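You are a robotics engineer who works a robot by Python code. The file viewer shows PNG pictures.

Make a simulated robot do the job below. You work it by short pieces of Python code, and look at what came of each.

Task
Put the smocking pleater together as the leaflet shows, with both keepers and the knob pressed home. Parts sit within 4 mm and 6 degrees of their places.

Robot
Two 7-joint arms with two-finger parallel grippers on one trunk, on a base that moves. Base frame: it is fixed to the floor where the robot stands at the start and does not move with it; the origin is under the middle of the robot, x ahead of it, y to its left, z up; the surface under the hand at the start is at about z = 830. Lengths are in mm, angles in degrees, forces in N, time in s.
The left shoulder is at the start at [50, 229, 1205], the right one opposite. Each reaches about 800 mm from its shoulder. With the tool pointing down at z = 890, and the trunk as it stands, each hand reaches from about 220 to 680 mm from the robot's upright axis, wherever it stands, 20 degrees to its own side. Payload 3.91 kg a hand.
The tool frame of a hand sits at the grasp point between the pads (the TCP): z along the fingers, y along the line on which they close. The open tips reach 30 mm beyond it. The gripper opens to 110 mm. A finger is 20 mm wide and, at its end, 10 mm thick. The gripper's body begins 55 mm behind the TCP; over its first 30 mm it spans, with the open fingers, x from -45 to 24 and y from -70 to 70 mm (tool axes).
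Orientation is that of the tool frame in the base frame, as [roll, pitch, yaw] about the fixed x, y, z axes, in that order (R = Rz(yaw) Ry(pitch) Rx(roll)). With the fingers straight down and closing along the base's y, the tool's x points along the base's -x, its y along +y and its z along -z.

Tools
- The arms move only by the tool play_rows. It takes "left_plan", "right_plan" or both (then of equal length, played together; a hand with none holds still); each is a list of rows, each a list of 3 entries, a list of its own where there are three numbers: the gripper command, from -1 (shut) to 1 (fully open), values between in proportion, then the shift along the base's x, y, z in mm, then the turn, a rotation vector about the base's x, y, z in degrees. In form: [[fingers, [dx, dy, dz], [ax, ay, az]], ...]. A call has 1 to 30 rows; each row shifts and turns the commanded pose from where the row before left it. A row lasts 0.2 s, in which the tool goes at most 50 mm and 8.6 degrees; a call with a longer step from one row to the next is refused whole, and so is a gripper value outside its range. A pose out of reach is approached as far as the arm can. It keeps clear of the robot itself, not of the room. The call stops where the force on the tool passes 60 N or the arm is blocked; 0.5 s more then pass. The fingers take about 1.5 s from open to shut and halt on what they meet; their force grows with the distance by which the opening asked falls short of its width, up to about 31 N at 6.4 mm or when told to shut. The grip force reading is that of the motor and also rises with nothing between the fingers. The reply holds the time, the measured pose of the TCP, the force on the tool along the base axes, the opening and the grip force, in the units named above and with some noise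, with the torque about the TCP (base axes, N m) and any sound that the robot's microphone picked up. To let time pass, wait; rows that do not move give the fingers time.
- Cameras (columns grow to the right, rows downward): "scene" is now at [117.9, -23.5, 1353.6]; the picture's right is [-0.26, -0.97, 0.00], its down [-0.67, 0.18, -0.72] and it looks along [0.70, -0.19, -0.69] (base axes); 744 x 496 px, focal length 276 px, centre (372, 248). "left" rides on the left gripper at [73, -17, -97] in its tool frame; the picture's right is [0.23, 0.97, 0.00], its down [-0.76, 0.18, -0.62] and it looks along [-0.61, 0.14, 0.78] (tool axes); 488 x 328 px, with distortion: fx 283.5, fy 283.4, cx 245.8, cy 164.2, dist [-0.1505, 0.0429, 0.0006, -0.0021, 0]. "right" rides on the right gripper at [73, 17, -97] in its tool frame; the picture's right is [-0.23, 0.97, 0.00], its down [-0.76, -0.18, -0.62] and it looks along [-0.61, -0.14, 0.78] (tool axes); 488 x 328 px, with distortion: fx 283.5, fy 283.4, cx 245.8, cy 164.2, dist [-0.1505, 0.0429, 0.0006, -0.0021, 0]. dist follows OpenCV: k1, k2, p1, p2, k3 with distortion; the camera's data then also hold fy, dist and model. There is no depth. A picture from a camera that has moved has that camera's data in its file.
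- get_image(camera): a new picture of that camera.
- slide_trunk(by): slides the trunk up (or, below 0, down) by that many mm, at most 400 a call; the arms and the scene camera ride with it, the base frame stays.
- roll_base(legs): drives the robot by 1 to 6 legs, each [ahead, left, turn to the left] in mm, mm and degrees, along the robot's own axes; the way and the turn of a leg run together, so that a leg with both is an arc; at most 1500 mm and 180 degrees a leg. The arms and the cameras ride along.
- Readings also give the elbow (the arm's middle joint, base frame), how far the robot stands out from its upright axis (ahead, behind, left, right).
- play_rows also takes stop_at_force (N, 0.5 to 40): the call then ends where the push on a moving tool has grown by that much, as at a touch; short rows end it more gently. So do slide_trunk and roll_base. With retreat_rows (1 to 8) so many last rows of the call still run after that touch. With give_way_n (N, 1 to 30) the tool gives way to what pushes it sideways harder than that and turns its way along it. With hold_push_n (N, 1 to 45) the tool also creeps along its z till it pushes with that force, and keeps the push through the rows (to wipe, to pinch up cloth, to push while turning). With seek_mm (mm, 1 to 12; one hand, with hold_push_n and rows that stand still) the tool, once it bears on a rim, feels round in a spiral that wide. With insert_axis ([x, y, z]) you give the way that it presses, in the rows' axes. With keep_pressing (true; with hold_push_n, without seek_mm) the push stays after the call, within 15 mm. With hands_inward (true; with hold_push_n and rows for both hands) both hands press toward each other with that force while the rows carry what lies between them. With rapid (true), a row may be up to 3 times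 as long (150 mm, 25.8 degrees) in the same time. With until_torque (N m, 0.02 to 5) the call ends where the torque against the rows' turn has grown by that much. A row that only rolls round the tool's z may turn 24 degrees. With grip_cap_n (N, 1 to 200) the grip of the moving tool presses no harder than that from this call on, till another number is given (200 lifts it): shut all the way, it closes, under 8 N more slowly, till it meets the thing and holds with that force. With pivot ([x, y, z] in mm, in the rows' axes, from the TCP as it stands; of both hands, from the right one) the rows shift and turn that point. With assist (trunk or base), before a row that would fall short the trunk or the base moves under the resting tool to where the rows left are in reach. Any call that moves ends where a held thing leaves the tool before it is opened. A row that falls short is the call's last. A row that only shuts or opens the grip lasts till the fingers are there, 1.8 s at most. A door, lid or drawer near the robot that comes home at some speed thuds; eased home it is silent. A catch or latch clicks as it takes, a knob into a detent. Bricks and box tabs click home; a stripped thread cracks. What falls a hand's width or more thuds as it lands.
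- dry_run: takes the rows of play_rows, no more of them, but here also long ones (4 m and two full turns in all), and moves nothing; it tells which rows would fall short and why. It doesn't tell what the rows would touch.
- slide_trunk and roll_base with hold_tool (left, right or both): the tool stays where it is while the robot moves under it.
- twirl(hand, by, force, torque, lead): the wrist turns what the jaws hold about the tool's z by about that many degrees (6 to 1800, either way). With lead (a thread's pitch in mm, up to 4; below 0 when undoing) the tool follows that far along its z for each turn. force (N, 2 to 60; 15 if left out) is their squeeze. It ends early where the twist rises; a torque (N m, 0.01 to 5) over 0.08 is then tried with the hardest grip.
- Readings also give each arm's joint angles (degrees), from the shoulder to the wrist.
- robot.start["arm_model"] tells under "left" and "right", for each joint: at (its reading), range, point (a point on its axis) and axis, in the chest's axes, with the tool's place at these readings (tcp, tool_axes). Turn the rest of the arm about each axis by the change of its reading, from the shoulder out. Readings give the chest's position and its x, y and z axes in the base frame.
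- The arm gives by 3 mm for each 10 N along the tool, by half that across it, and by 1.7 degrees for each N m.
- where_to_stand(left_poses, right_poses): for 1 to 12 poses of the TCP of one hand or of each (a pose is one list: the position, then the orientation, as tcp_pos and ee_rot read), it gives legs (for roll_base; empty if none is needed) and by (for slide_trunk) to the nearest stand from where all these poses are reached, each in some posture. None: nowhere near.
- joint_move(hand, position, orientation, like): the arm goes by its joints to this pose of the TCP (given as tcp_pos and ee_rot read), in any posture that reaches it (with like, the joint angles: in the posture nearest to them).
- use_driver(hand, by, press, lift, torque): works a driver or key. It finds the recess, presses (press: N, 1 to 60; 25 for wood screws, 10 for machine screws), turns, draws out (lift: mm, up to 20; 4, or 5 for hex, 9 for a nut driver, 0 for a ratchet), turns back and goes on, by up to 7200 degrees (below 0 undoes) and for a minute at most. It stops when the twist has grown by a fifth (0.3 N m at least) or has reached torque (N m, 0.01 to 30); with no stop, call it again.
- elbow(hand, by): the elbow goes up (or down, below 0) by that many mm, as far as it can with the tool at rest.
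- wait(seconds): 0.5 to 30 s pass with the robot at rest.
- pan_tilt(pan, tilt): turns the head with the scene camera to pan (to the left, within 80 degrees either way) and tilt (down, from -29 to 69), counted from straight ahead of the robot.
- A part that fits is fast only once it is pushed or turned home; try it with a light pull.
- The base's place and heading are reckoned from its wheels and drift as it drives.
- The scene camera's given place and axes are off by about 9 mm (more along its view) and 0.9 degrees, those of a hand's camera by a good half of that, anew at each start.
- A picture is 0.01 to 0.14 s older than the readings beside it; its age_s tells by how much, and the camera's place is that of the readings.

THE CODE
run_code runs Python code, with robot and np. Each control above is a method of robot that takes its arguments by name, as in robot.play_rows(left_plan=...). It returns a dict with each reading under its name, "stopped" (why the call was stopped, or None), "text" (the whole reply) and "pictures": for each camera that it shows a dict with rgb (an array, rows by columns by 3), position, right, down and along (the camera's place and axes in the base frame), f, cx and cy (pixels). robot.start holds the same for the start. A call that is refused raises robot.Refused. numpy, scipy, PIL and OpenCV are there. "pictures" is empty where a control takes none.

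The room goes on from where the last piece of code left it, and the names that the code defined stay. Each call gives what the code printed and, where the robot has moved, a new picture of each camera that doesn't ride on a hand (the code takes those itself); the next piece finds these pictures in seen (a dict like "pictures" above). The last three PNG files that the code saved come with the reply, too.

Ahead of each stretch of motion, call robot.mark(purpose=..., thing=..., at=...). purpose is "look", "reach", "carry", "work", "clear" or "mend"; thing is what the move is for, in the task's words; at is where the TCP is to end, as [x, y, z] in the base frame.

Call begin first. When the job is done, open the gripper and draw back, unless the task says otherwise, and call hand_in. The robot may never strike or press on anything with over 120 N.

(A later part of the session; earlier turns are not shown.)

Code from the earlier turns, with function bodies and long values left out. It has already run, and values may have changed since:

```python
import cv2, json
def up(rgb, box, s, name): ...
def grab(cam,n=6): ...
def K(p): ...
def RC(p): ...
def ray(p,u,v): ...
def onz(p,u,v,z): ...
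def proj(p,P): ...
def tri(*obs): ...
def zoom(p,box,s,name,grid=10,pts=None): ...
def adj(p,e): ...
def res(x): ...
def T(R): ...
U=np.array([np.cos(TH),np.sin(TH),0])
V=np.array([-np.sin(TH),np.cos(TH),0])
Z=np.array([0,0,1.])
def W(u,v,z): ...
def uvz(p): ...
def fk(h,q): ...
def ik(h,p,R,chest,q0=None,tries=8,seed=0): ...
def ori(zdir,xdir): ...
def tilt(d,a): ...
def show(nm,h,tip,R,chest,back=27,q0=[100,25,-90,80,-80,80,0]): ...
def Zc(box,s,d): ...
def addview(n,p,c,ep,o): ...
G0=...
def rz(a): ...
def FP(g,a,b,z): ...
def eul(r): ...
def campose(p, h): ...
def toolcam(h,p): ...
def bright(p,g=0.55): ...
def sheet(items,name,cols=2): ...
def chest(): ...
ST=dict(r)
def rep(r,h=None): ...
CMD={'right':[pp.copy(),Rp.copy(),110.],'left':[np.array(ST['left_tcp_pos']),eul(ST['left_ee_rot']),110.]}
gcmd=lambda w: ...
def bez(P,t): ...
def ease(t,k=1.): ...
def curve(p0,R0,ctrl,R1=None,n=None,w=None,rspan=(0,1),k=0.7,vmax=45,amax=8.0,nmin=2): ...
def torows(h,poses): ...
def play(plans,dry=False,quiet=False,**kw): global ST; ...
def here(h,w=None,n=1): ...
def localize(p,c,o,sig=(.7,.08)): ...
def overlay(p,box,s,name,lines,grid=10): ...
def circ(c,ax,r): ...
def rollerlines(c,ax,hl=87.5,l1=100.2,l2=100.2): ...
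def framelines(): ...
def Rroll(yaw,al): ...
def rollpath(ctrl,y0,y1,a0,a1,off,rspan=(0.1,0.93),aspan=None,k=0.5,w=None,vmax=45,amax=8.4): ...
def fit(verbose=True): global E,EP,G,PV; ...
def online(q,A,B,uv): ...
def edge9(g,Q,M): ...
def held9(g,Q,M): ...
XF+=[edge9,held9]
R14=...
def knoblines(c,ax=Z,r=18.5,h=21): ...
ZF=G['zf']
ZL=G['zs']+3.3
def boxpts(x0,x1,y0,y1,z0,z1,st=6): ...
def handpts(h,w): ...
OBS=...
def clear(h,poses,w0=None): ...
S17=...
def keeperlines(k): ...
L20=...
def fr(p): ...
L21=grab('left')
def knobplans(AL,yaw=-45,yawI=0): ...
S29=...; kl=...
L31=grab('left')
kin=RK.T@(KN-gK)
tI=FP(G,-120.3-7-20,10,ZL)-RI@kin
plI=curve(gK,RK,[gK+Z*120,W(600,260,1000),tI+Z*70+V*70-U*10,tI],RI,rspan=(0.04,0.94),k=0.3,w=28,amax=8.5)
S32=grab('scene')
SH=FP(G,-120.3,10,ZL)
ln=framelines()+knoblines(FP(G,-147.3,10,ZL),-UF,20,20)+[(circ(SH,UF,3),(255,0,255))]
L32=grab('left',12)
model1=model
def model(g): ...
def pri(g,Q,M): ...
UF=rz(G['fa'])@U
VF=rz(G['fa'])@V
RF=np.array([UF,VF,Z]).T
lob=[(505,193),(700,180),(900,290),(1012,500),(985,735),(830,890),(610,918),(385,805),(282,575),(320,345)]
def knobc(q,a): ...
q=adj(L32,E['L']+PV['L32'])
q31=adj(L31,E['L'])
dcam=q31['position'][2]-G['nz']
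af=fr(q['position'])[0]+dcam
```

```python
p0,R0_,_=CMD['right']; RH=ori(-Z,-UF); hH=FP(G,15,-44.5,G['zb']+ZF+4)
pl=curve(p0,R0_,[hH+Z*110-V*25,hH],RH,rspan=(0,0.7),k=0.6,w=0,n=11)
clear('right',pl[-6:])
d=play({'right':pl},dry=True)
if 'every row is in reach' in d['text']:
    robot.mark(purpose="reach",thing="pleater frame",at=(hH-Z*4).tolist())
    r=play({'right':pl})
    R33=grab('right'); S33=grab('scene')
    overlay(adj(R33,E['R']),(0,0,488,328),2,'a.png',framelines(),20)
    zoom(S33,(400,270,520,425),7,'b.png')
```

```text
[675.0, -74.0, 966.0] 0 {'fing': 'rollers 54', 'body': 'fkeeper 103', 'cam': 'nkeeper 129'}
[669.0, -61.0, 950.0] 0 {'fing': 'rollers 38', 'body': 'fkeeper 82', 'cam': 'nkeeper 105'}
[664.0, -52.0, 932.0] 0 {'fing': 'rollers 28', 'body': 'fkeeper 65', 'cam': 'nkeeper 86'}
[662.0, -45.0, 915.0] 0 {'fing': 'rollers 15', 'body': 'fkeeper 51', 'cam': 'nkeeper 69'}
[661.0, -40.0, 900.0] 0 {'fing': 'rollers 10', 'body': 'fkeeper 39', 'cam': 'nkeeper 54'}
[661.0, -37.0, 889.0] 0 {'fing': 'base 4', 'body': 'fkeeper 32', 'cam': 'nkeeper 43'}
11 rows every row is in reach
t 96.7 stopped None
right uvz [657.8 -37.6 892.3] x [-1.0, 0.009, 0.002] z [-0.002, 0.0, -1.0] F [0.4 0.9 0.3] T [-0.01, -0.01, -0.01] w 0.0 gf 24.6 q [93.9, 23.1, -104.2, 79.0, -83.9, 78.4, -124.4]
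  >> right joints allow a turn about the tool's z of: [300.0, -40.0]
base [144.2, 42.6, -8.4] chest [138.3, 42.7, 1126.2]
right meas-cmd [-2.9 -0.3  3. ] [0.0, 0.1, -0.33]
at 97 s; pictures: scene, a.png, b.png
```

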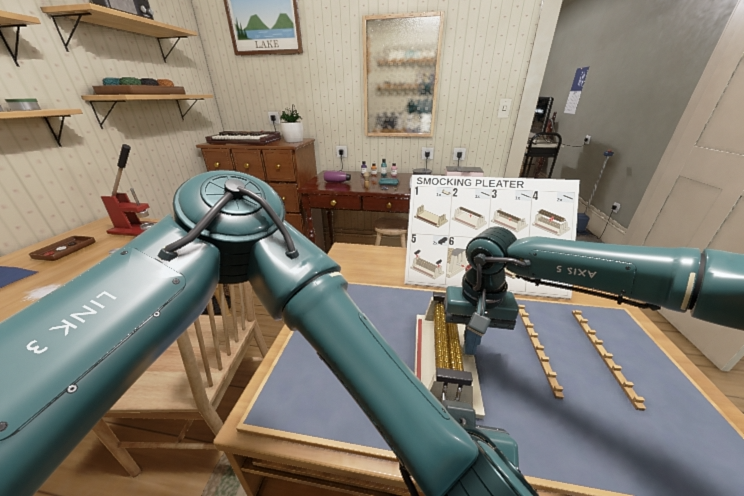

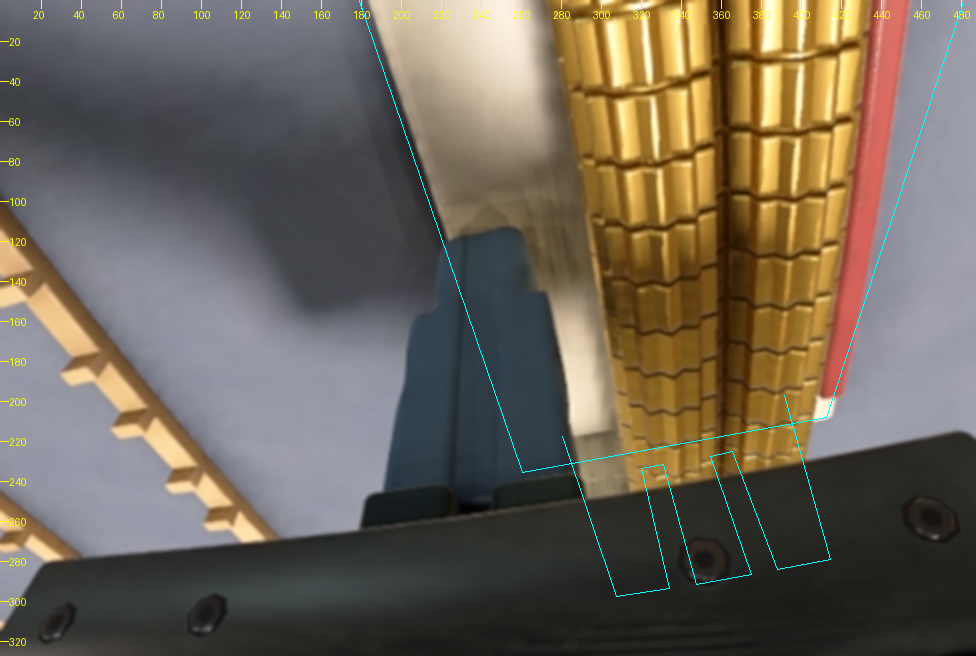

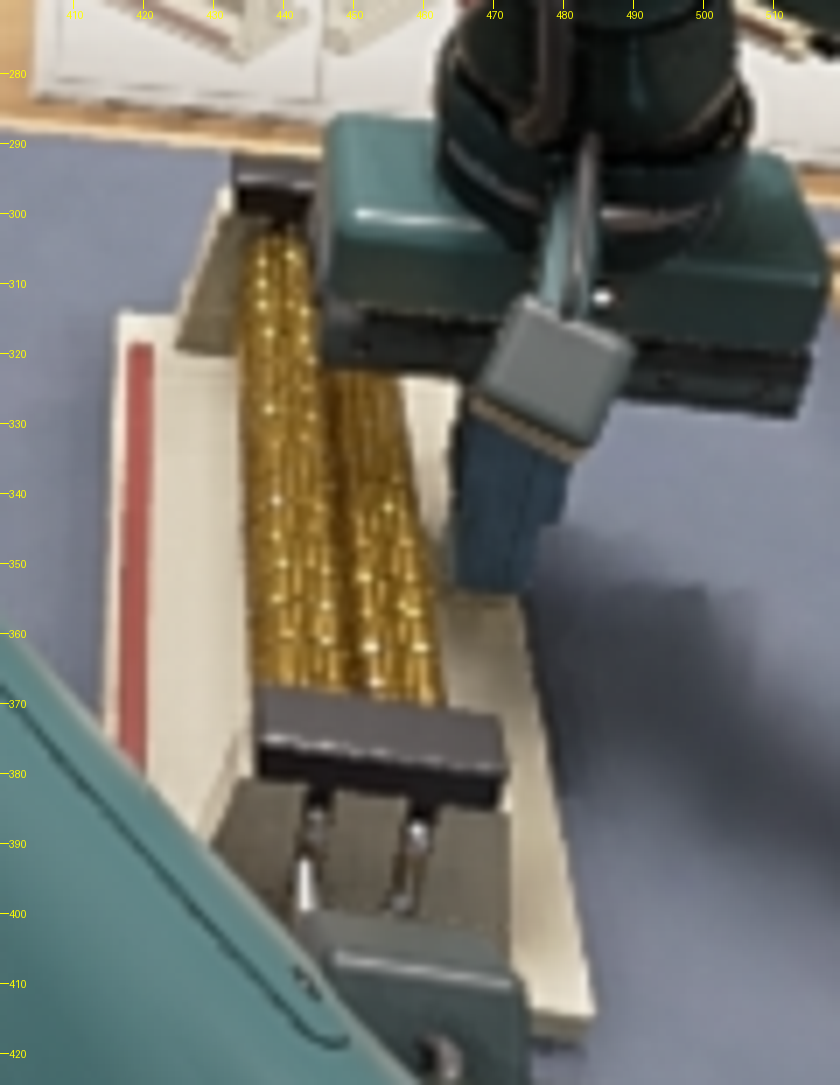

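```python
robot.mark(purpose="work",thing="pleater frame",at=(hH-Z*4).tolist())
r=play({'right':here('right',0,6)},hold_push_n=14,keep_pressing=True); rep(r,'left')
L34=grab('left',12)
def shift(a,b,box):
    A=cv2.cvtColor(a['rgb'],cv2.COLOR_RGB2GRAY).astype(np.float32); B=cv2.cvtColor(b['rgb'],cv2.COLOR_RGB2GRAY).astype(np.float32)
    x0,y0,x1,y1=box; Wm=np.array([[1,0,x0],[0,1,y0]],np.float32)
    cc,Wm=cv2.findTransformECC(A[y0:y1,x0:x1],B,Wm,cv2.MOTION_TRANSLATION,(3,100,1e-6),None,1); return np.round([Wm[0,2]-x0,Wm[1,2]-y0],2).tolist(),round(cc,3)
print('base corner',shift(L32,L34,(148,78,190,116)),'slot',shift(L32,L34,(228,183,275,222)),'knob',shift(L32,L34,(235,88,295,112)))
zoom(bright(L34,.7),(130,50,380,240),5,'a.png')
```

```text
t 98.0 stopped None
right uvz [658.5 -39.  885.8] x [-1.0, 0.009, 0.0] z [-0.0, -0.0, -1.0] F [-2.  -2.5 13.9] T [-0.08, 0.1, 0.02] w 0.0 gf 24.0 q [93.1, 22.9, -104.3, 78.5, -84.5, 77.9, -124.6]
  >> right joints allow a turn about the tool's z of: [300.0, -40.0]
base [144.2, 42.6, -8.4] chest [135.8, 43.3, 1126.3]
right meas-cmd [-2.2 -1.7 -3.5] [-0.0, -0.0, -0.33]
t 98.0 stopped None
left uvz [488.8  16.6 893.1] x [-0.742, 0.0, -0.67] z [0.67, -0.007, -0.742] F [ 0.5 -0.2 -0.4] T [0.0, 0.05, -0.04] w 37.4 gf 30.2 q [102.1, -4.8, -116.3, 119.2, -127.6, 86.1, -48.1]
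  >> right joints allow a turn about the tool's z of: [300.0, -40.0]
base [144.2, 42.6, -8.4] chest [135.8, 43.3, 1126.3]
base corner ([-0.3700000047683716, -0.4699999988079071], 0.976) slot ([-1.090000033378601, -0.6499999761581421], 0.99) knob ([-0.6100000143051147, -0.28999999165534973], 0.995)
at 98 s; pictures: scene, a.png
```

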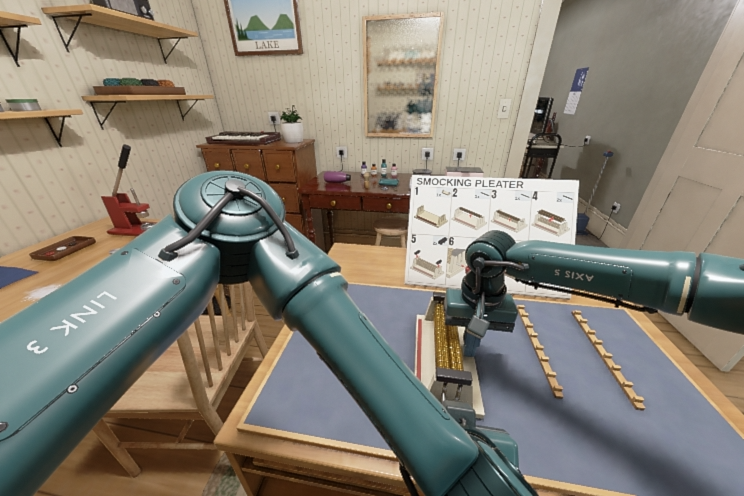

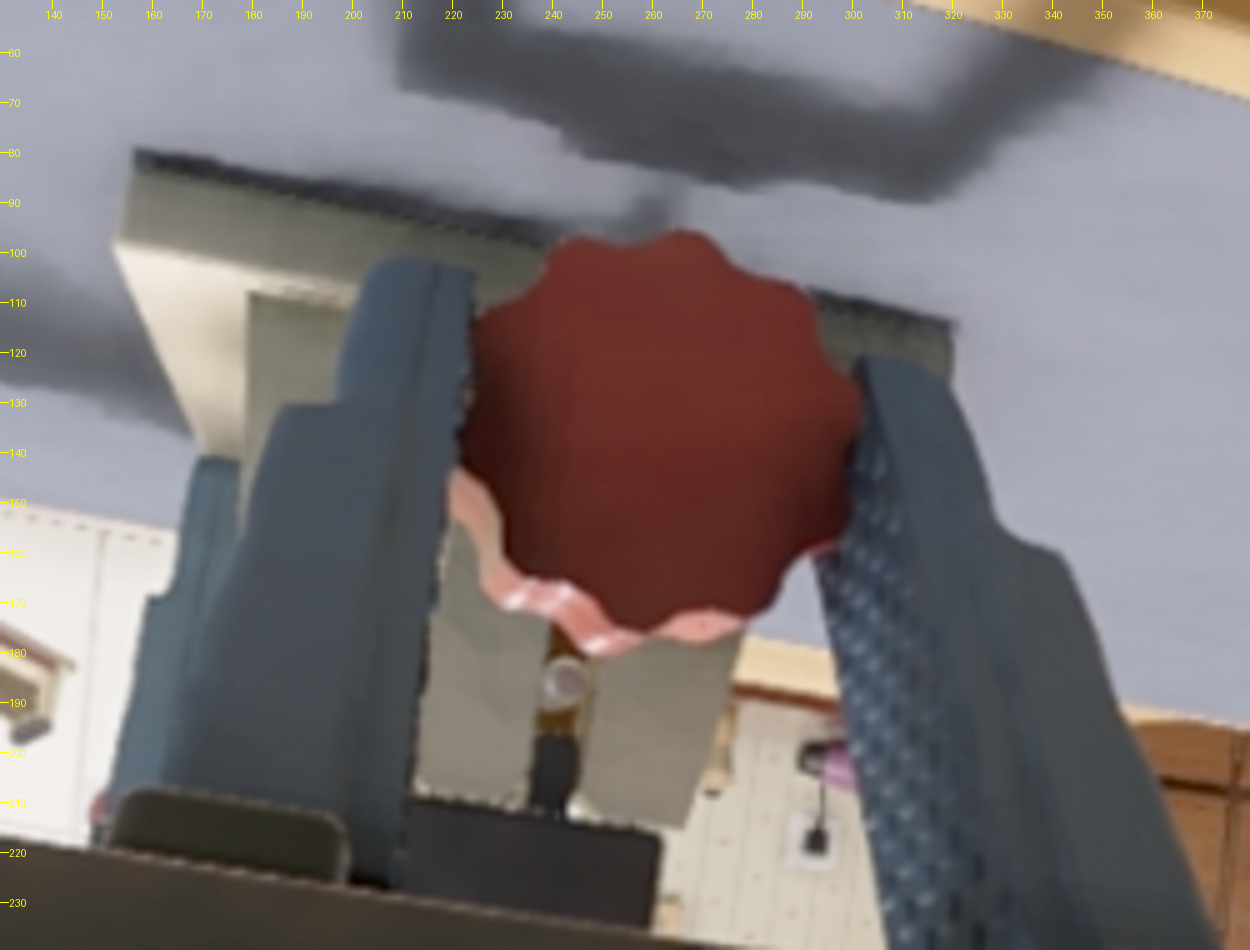

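```python
p0,R0_,_=CMD['left']; a0=p0+V*1.1+Z*0.6+UF*2; tg=a0+UF*33
robot.mark(purpose="work",thing="knob",at=(a0+UF*26).tolist())
pl=[(a0,R0_,None)]+[(a0+(tg-a0)*i/14,R0_,None) for i in range(1,15)]
r=play({'left':pl},stop_at_force=17); rep(r,'right')
if r['stopped']:
    s_=(np.array(r['left_tcp_pos'])-a0)@UF; CMD['left'][0]=a0+UF*s_; CMD['left'][1]=R0_
L35=grab('left',12); S35=grab('scene')
overlay(bright(adj(L35,E['L']),.7),(120,50,380,250),5,'a.png',framelines())
overlay(adj(S35,E['S']),(400,340,505,440),9,'b.png',framelines())
print('knob face a',fr(np.array(r['left_tcp_pos'])+R0_@kin))
```

```text
t 101.4 stopped stopped in row 14 (left hand): the force on the tool changed by as much as was asked; the commanded pose now lies on the row's line, as far along as the tool got
left uvz [510.4  18.  892.6] x [-0.75, 0.005, -0.661] z [0.661, -0.006, -0.75] F [-2.   0.8 -1.5] T [0.0, 0.18, 0.05] w 37.4 gf 30.1 q [102.6, -2.7, -116.7, 116.3, -127.3, 82.7, -52.2]
  >> left joints allow a turn about the tool's z of: [130.0, -260.0]
  >> heard: snap
  >> stopped in row 14 (left hand): the force on the tool changed by as much as was asked; the commanded pose now lies on the row's line, as far along as the tool got
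base [144.3, 42.5, -8.4] chest [135.7, 43.4, 1126.4]
left meas-cmd [-14.6  -0.9  -1. ] [-0.07, 0.6, -0.27]
t 101.4 stopped stopped in row 14 (left hand): the force on the tool changed by as much as was asked; the commanded pose now lies on the row's line, as far along as the tool got
right uvz [658.6 -39.  885.8] x [-1.0, 0.009, 0.0] z [-0.0, -0.0, -1.0] F [-2.7 -2.2 15.7] T [-0.09, 0.14, 0.04] w 0.0 gf 24.5 q [93.1, 22.9, -104.3, 78.5, -84.4, 77.9, -124.6]
  >> left joints allow a turn about the tool's z of: [130.0, -260.0]
  >> heard: snap
  >> stopped in row 14 (left hand): the force on the tool changed by as much as was asked; the commanded pose now lies on the row's line, as far along as the tool got
base [144.3, 42.5, -8.4] chest [135.7, 43.4, 1126.4]
knob face a [-127.2   10.4  877.8]
at 101 s; pictures: scene, a.png, b.png
```

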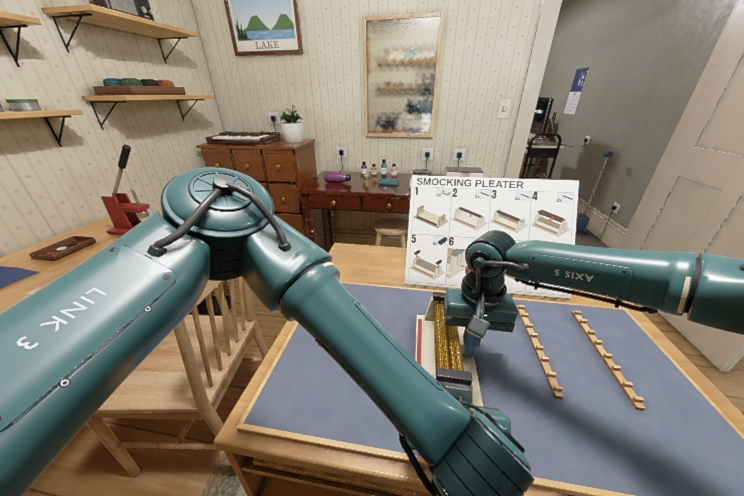

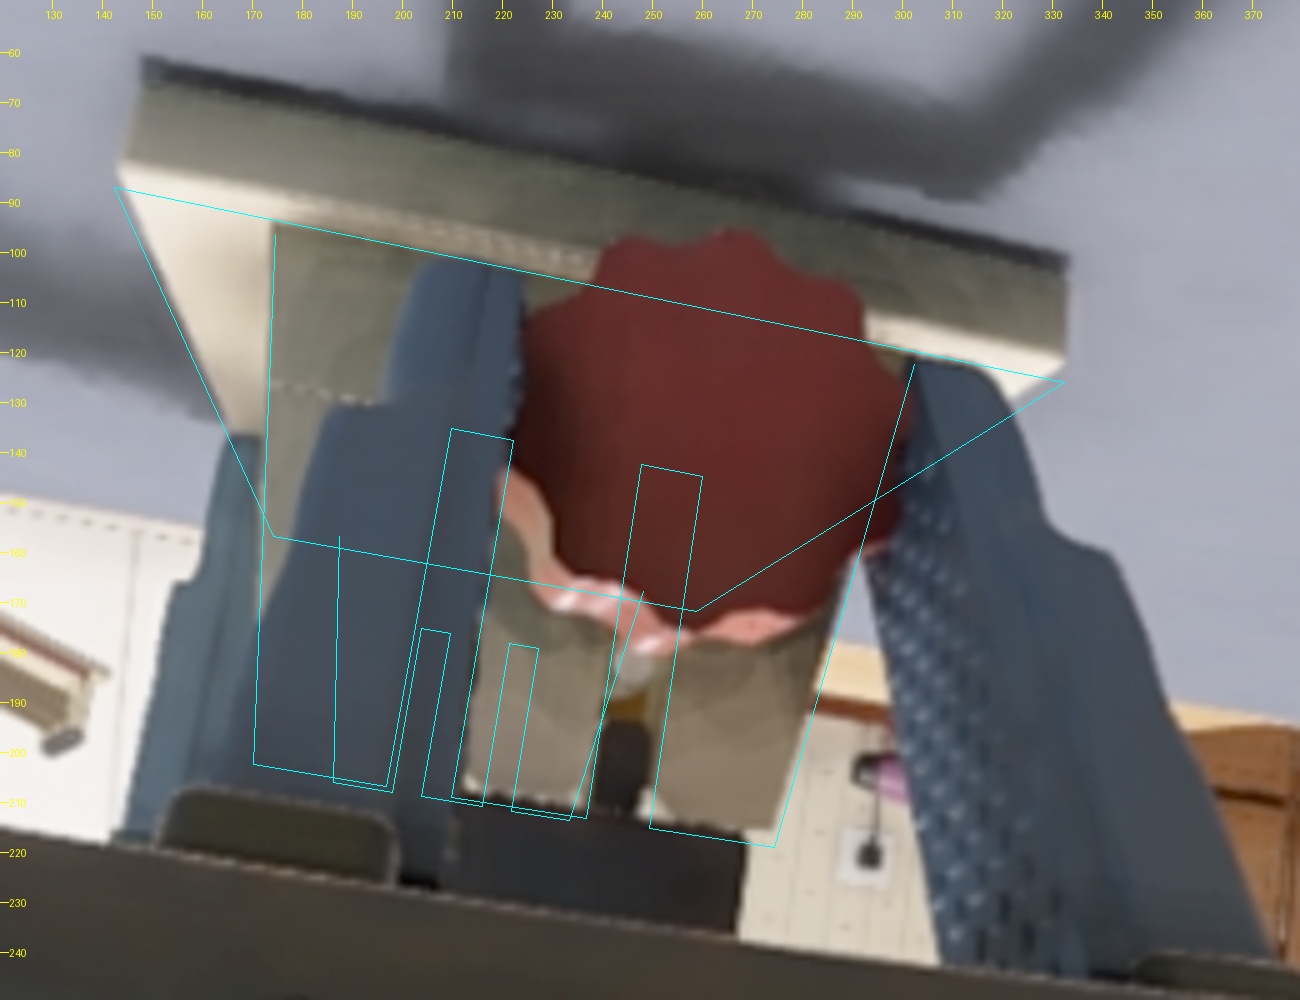

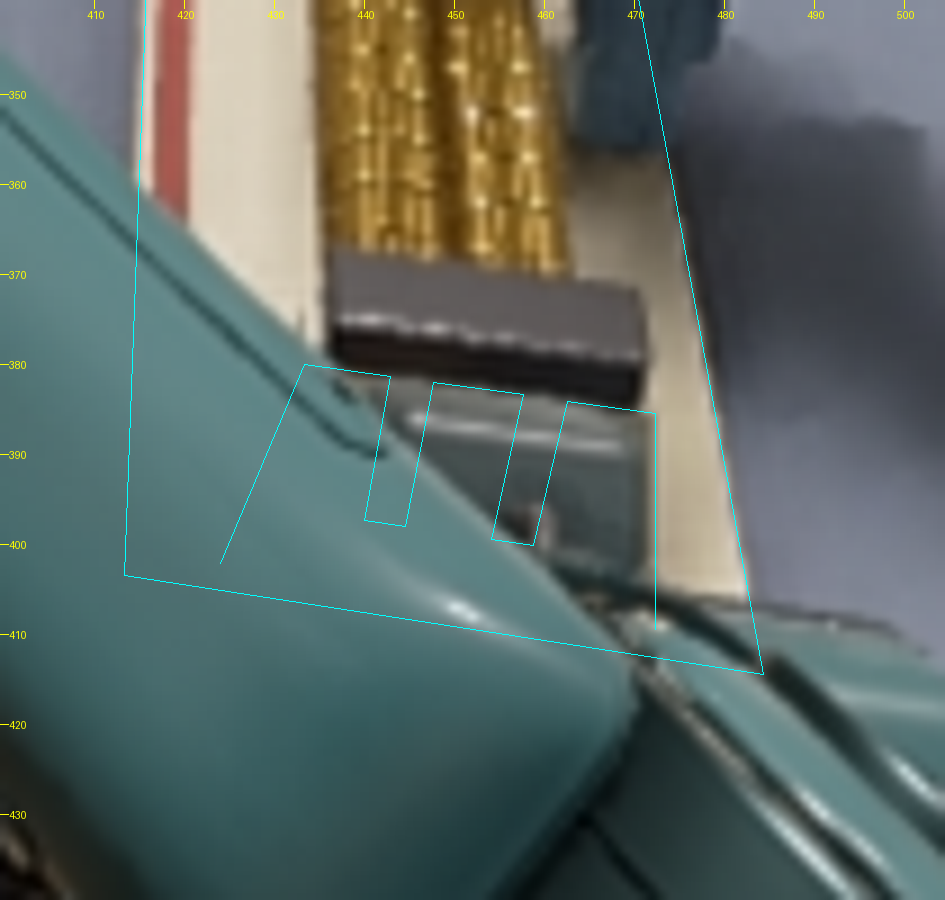

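```python
Hs=cv2.getPerspectiveTransform(np.float32([(632,413),(1157,527),(1175,752),(641,617)]),np.float32([(104.7,-54.8),(-104.7,-54.8),(-104.7,54.6),(104.7,54.6)]))
print('leaflet knob',cv2.perspectiveTransform(np.float32([[(1163,645),(1218,640),(1227,712),(1168,697)]]),Hs)[0])
p0,R0_,_=CMD['left']
robot.mark(purpose="work",thing="knob",at=(p0-UF*2.5).tolist())
r=play({'left':[(p0-UF*1.2,R0_,None),(p0-UF*2.5,R0_,None),(p0-UF*2.5,R0_,None),(p0-UF*2.5,R0_,None)]})
L36=grab('left',12)
print('base corner',shift(L35,L36,(140,58,190,100)),'other corner',shift(L35,L36,(305,92,345,120)))
zoom(bright(L36,.7),(120,50,380,250),5,'a.png')
```

```text
leaflet knob [[-103.4    3.4]
 [-123.7   -5.4]
 [-124.8   28.8]
 [-103.7   28.5]]
t 102.2 stopped None
left uvz [510.2  17.5 894.2] x [-0.745, 0.004, -0.667] z [0.667, -0.003, -0.745] F [ 1.9  0.1 -5.8] T [0.04, 0.2, 0.01] w 37.4 gf 30.3 q [102.6, -2.9, -116.7, 116.5, -127.4, 83.1, -51.8]
  >> left joints allow a turn about the tool's z of: [130.0, -260.0]
base [144.2, 42.5, -8.4] chest [136.2, 43.3, 1126.3]
left meas-cmd [ 2.3 -1.4  0.6] [0.0, 0.2, -0.1]
base corner ([0.28999999165534973, 0.49000000953674316], 0.998) other corner ([-0.3499999940395355, 0.2199999988079071], 0.998)
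at 102 s; pictures: scene, a.png
```

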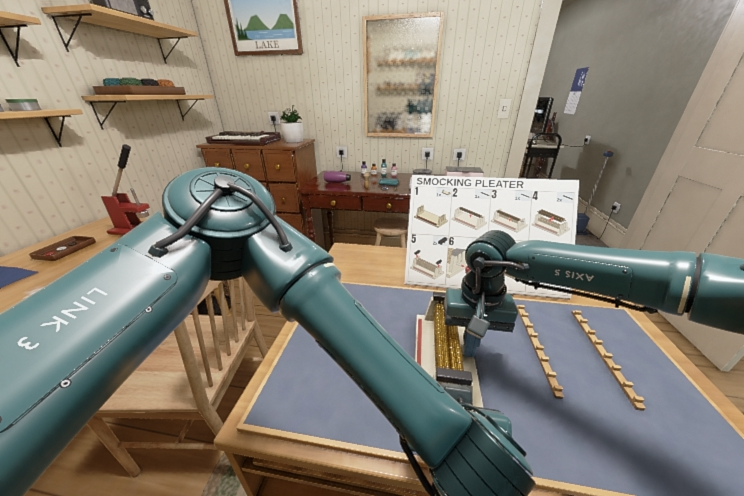

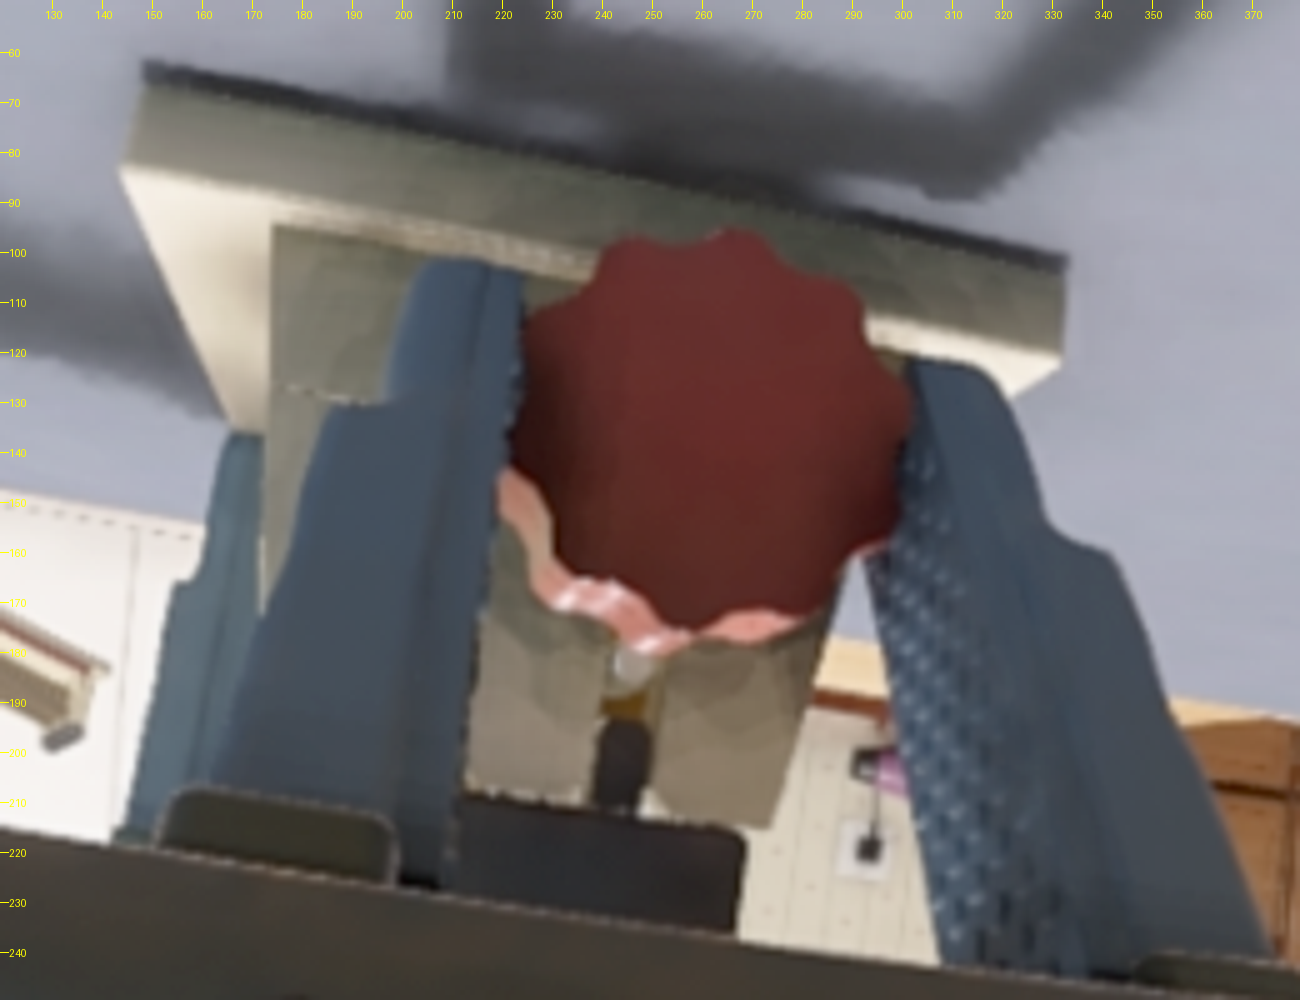

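```python
def und(p,x,y,box,s):
    o,d=ray(p,box[0]+x/s-.5,box[1]+y/s-.5); c=RC(p).T@d; return c[:2]/c[2]*283
src=[(247,88),(83,992),(345,123),(336,193),(168,957),(160,997),(228,968),(220,1022),(466,1100),(436,120),(420,208)]
dst=[(104.7,54.5),(-104.7,54.5),(99.8,37.5),(88.5,37.5),(-88.5,37.5),(-99.8,37.5),(-87.2,25.3),(-101.1,25.3),(-101.1,-25.3),(101.1,25.3),(87.2,25.3)]
Sx=np.float32([und(R14,x,y,(420,25),7) for x,y in src]); Hh,_=cv2.findHomography(Sx,np.float32(dst),0)
print('res',np.abs(cv2.perspectiveTransform(Sx[None],Hh)[0]-dst).max(0))
print('leaflet knob',cv2.perspectiveTransform(np.float32([[und(R14,x,y,(420,25),7) for x,y in[(175,1095),(347,1153),(187,1043),(367,1100),(226,1032)]]]),Hh)[0])
o=Zc((120,50),5,{'bNR':(119,167),'bNL':(1062,362),'NobR':(272,226),'NotL':(772,829),'bNRb':(144,84),'bNLb':(1066,272)})
M=model(G); q=localize(L36,'L',o,(2,.4)); print(proj(q,[M[k] for k in o])-np.array(list(o.values())))
af=fr(q['position'])[0]+dcam; print('knob outer face',knobc(q,af))
```

```text
res [1.1 0.8]
leaflet knob [[-126.7   29.5]
 [-126.6   -7.7]
 [-110.4   29.9]
 [-109.9   -7.9]
 [-103.7   22.8]]
[[-0.5  1.4]
 [-0.3  0.4]
 [ 0.8 -1.2]
 [ 0.2 -0.6]
 [-0.6 -0.5]
 [ 0.3  0.6]]
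knob outer face (array([-127. ,   10.6,  879.1]), np.float64(20.130389109417663))
at 102 s; pictures: none, as the robot has not moved
```

```python
OBS['knob']=(-127,-104,-10,30.5,ZL-20,ZL+20)
p0,R0_,_=CMD['left']; pe=p0+UF*1.5-Z*0.8
eL=W(490,230,1020); ReL=ori(tilt(U,15),-U)
pl=curve(pe,R0_,[pe+Z*70-UF*22,pe+Z*130+V*70-UF*10,eL],ReL,rspan=(0.2,1),k=0.7,w=lambda t:54 if t<0.3 else 110,n=10)
clear('left',pl,54)
d=play({'left':[(pe,R0_,54)]+pl},dry=True)
if 'every row is in reach' in d['text']:
    robot.mark(purpose="clear",thing="knob",at=eL.tolist())
    r=play({'left':[(pe,R0_,None),(pe,R0_,54)]})
    L37=grab('left'); zoom(bright(L37,.7),(120,50,380,250),5,'a.png')
    r=play({'left':pl})
    S38=grab('scene'); zoom(S38,(400,280,510,440),8,'b.png')
```

```text
[506.0, 19.0, 903.0] 54 {'fing': 'knob 5', 'body': 'nkeeper 63', 'cam': 'mat 102'}
[502.0, 23.0, 920.0] 54 {'fing': 'knob 2', 'body': 'nkeeper 78', 'cam': 'mat 118'}
[499.0, 31.0, 941.0] 110 {'fing': 'nkeeper 20', 'body': 'nkeeper 96', 'cam': 'knob 132'}
[496.0, 47.0, 963.0] 110 {'fing': 'nkeeper 30', 'body': 'nkeeper 113', 'cam': 'knob 149'}
[495.0, 72.0, 984.0] 110 {'fing': 'nkeeper 46', 'body': 'nkeeper 130', 'cam': 'nkeeper 167'}
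[494.0, 104.0, 1000.0] 110 {'fing': 'nkeeper 60', 'body': 'nkeeper 144', 'cam': 'nkeeper 182'}
[494.0, 140.0, 1012.0] 110 {'fing': 'nkeeper 82', 'body': 'nkeeper 156', 'cam': 'nkeeper 201'}
[493.0, 178.0, 1018.0] 110 {'fing': 'nkeeper 109', 'body': 'nkeeper 172', 'cam': 'nkeeper 222'}
[491.0, 210.0, 1020.0] 110 {'fing': 'nkeeper 135', 'body': 'nkeeper 189', 'cam': 'nkeeper 241'}
[490.0, 230.0, 1020.0] 110 {'fing': 'mat 144', 'body': 'nkeeper 200', 'cam': 'mat 245'}
11 rows every row is in reach
t 103.4 stopped None
left uvz [510.8  17.4 893.9] x [-0.74, 0.005, -0.673] z [0.673, -0.005, -0.74] F [ 1.2  0.6 -0.1] T [-0.02, 0.01, 0.0] w 53.6 gf 0.0 q [102.6, -3.2, -117.0, 116.4, -127.9, 83.4, -51.5]
  >> left joints allow a turn about the tool's z of: [130.0, -260.0]
base [144.2, 42.6, -8.4] chest [135.8, 43.3, 1126.3]
left meas-cmd [ 1.3 -1.6  1.1] [-0.0, -0.3, -0.2]
t 106.0 stopped None
left uvz [ 490.2  229.8 1019.1] x [-0.964, 0.003, -0.267] z [0.267, -0.001, -0.964] F [ 0.1 -0.1  0. ] T [-0.01, -0.0, -0.01] w 109.9 gf 0.1 q [117.1, 50.4, -101.4, 132.5, -86.1, 83.1, -99.4]
  >> left joints allow a turn about the tool's z of: [70.0, -270.0]
base [144.2, 42.5, -8.4] chest [136.9, 42.6, 1123.1]
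left meas-cmd [ 0.2 -0.2 -0.9] [-0.0, -0.5, -0.2]
at 106 s; pictures: scene, a.png, b.png
```

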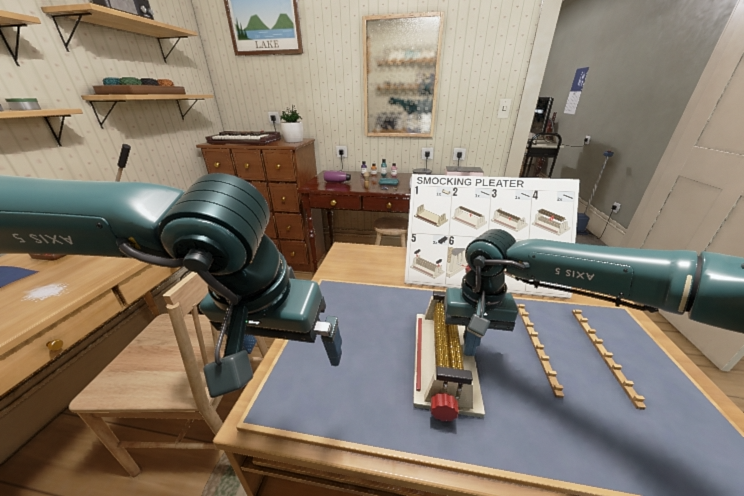

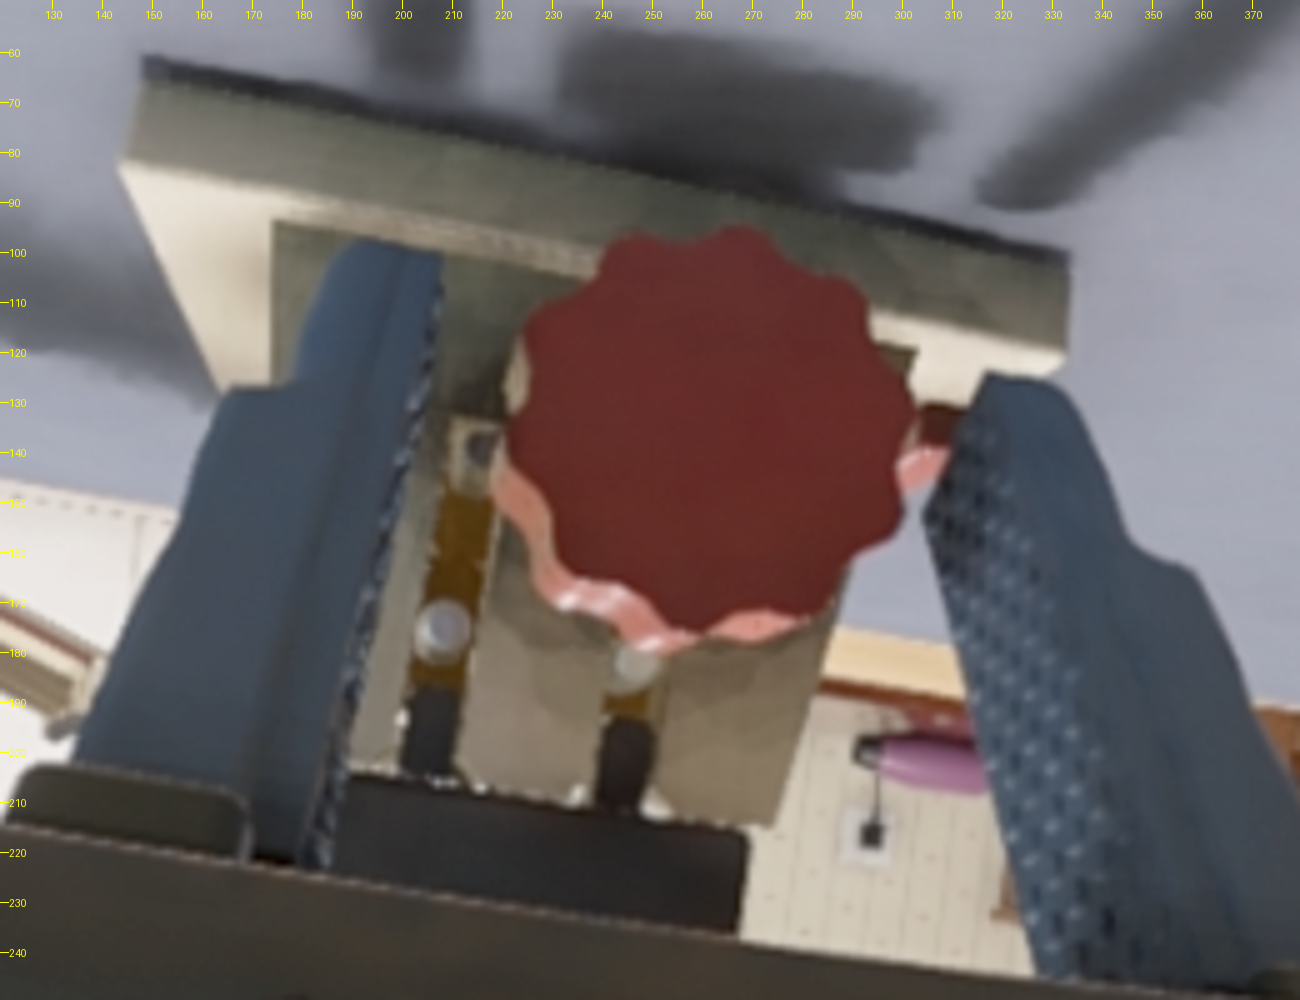

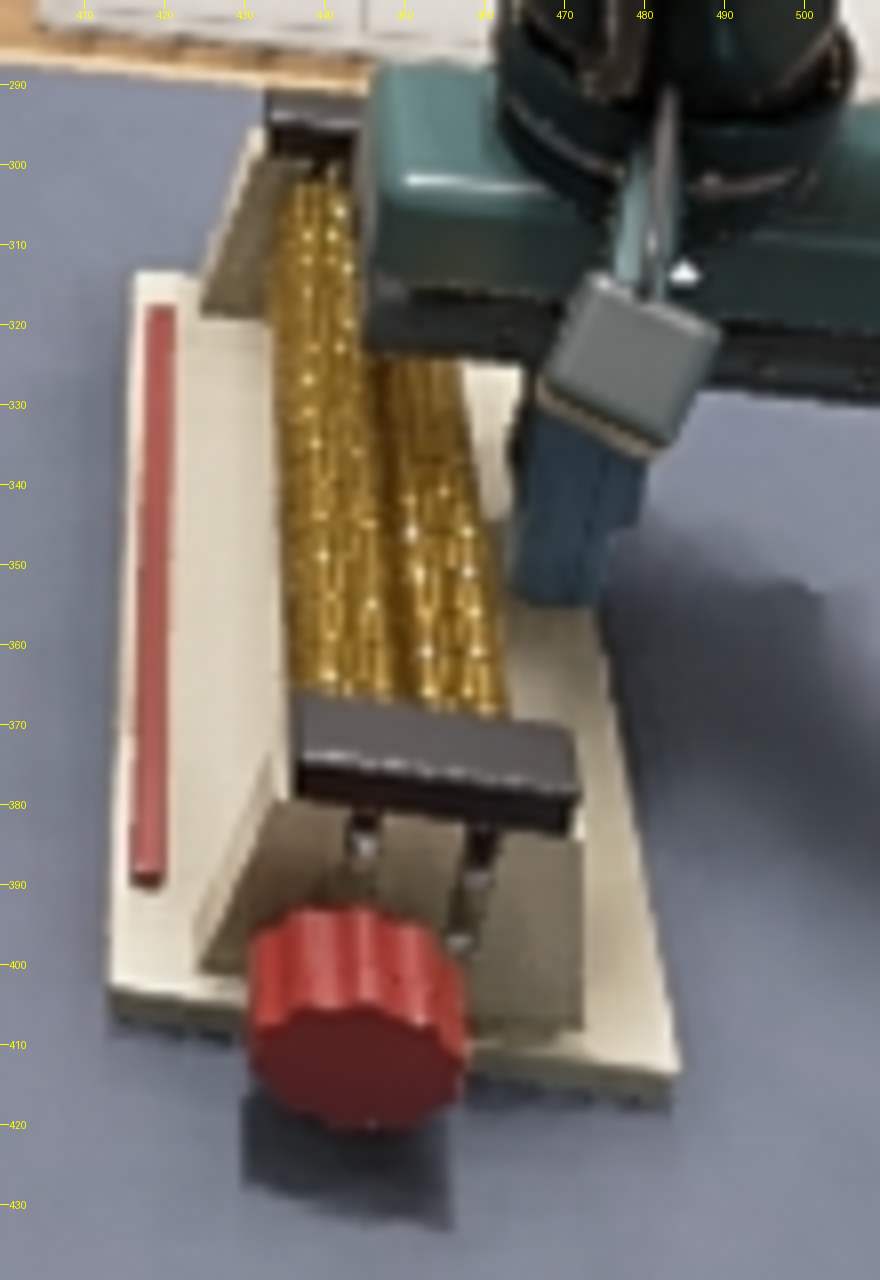

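```python
p0=np.array(ST['right_tcp_pos']); R0_=eul(ST['right_ee_rot']); CMD['right']=[p0,R0_,0]
eR=W(600,-190,1030)
pl=curve(p0,R0_,[p0+Z*110-V*8,eR],R0_,k=0.7,w=lambda t:0 if t<0.4 else 110,n=9)
clear('right',pl,0)
d=play({'right':pl},dry=True)
if 'every row is in reach' in d['text']:
    robot.mark(purpose="clear",thing="pleater frame",at=eR.tolist())
    r=play({'right':pl})
    S39=grab('scene',12); R39=grab('right'); L39=grab('left')
    ln=framelines()+kl(1)+kl(-1)+knoblines(FP(G,-126.7,10.8,ZL),-UF,20,17)
    overlay(adj(S39,E['S']),(400,280,500,435),8,'a.png',ln)
    overlay(adj(R39,E['R']),(330,0,488,200),6,'b.png',ln)
    zoom(L39,(0,0,488,328),2,'c.png',20)
```

```text
[658.0, -40.0, 898.0] 0 {'fing': 'rollers 10', 'body': 'fkeeper 40', 'cam': 'nkeeper 52'}
[657.0, -45.0, 918.0] 0 {'fing': 'rollers 15', 'body': 'fkeeper 56', 'cam': 'nkeeper 72'}
[654.0, -54.0, 942.0] 0 {'fing': 'rollers 30', 'body': 'fkeeper 78', 'cam': 'nkeeper 95'}
[648.0, -70.0, 966.0] 110 {'fing': 'rollers 28', 'body': 'fkeeper 102', 'cam': 'nkeeper 120'}
[639.0, -93.0, 987.0] 110 {'fing': 'rollers 51', 'body': 'fkeeper 125', 'cam': 'nkeeper 145'}
[628.0, -120.0, 1005.0] 110 {'fing': 'rollers 78', 'body': 'nkeeper 142', 'cam': 'nkeeper 169'}
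[617.0, -149.0, 1018.0] 110 {'fing': 'nkeeper 103', 'body': 'nkeeper 159', 'cam': 'nkeeper 193'}
[607.0, -174.0, 1026.0] 110 {'fing': 'nkeeper 121', 'body': 'nkeeper 175', 'cam': 'nkeeper 213'}
[600.0, -190.0, 1030.0] 110 {'fing': 'nkeeper 134', 'body': 'nkeeper 186', 'cam': 'nkeeper 225'}
9 rows every row is in reach
t 108.3 stopped None
right uvz [ 600.1 -186.7 1023.9] x [-1.0, 0.007, 0.002] z [-0.002, 0.005, -1.0] F [ 0.1 -0.4  0.1] T [-0.01, -0.01, -0.02] w 110.0 gf 0.1 q [108.8, 51.2, -99.1, 98.3, -77.4, 93.7, -132.6]
  >> right joints allow a turn about the tool's z of: [310.0, -40.0]
base [144.2, 42.6, -8.4] chest [137.6, 43.3, 1124.7]
right meas-cmd [ 0.1  3.3 -6.1] [0.2, 0.1, -0.0]
at 108 s; pictures: scene, a.png, b.png, c.png
```

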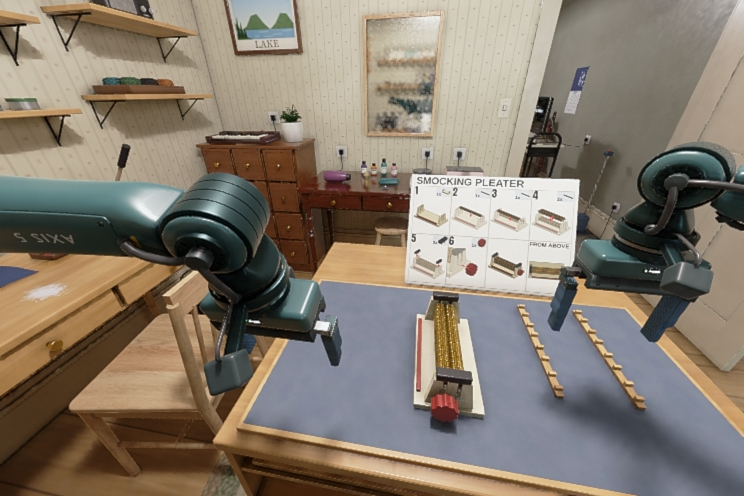

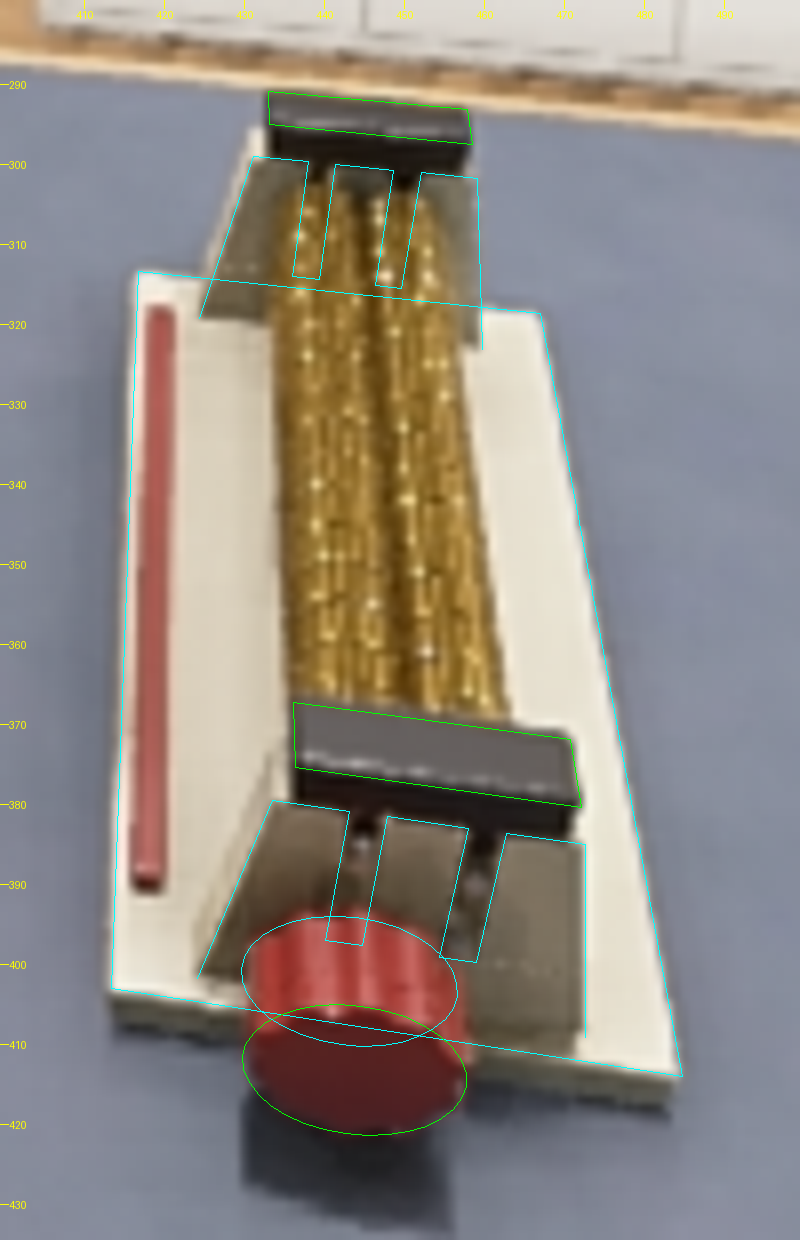

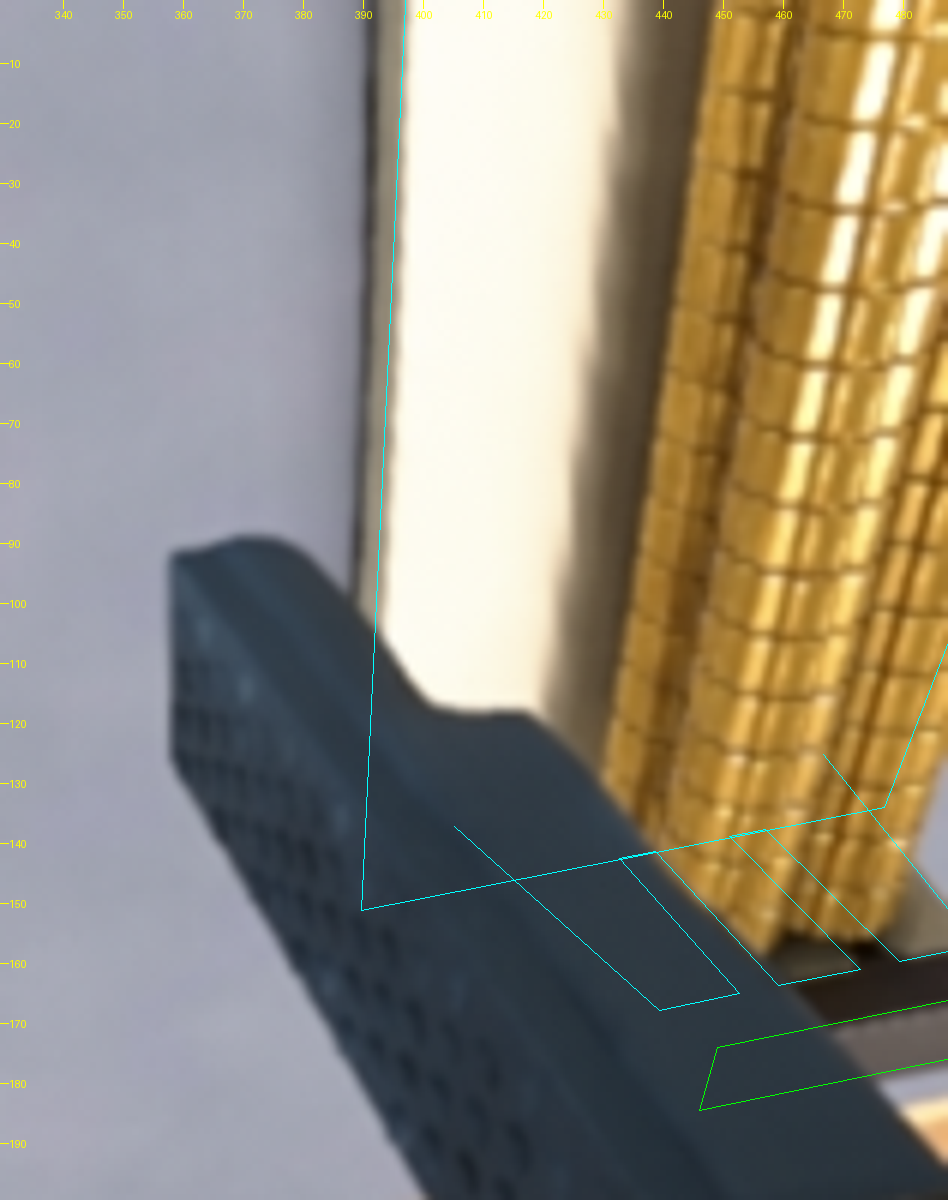

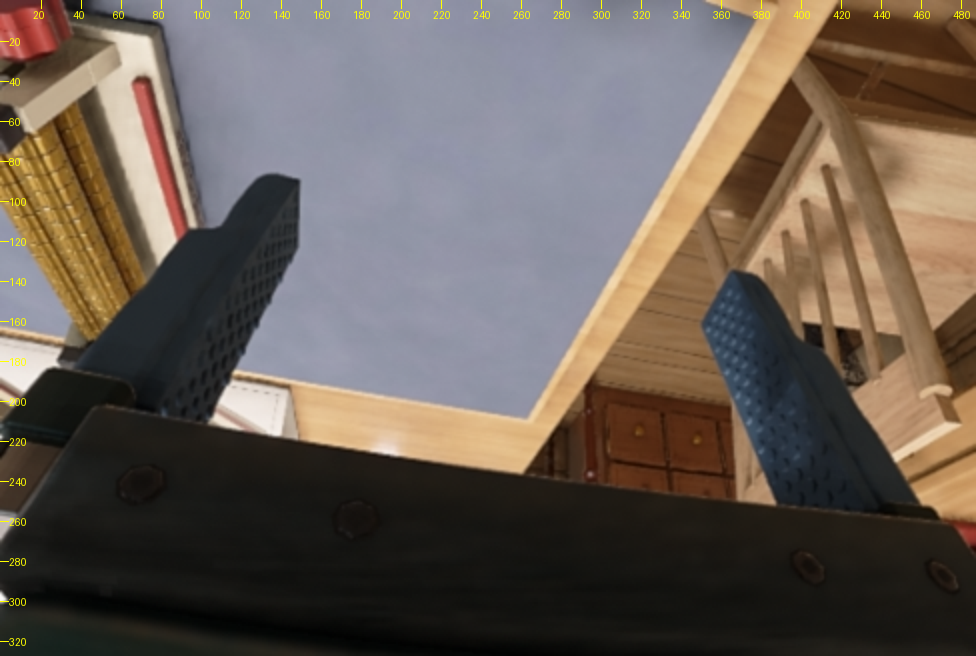

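Request:
hand_in()

```text
Handed in.
```

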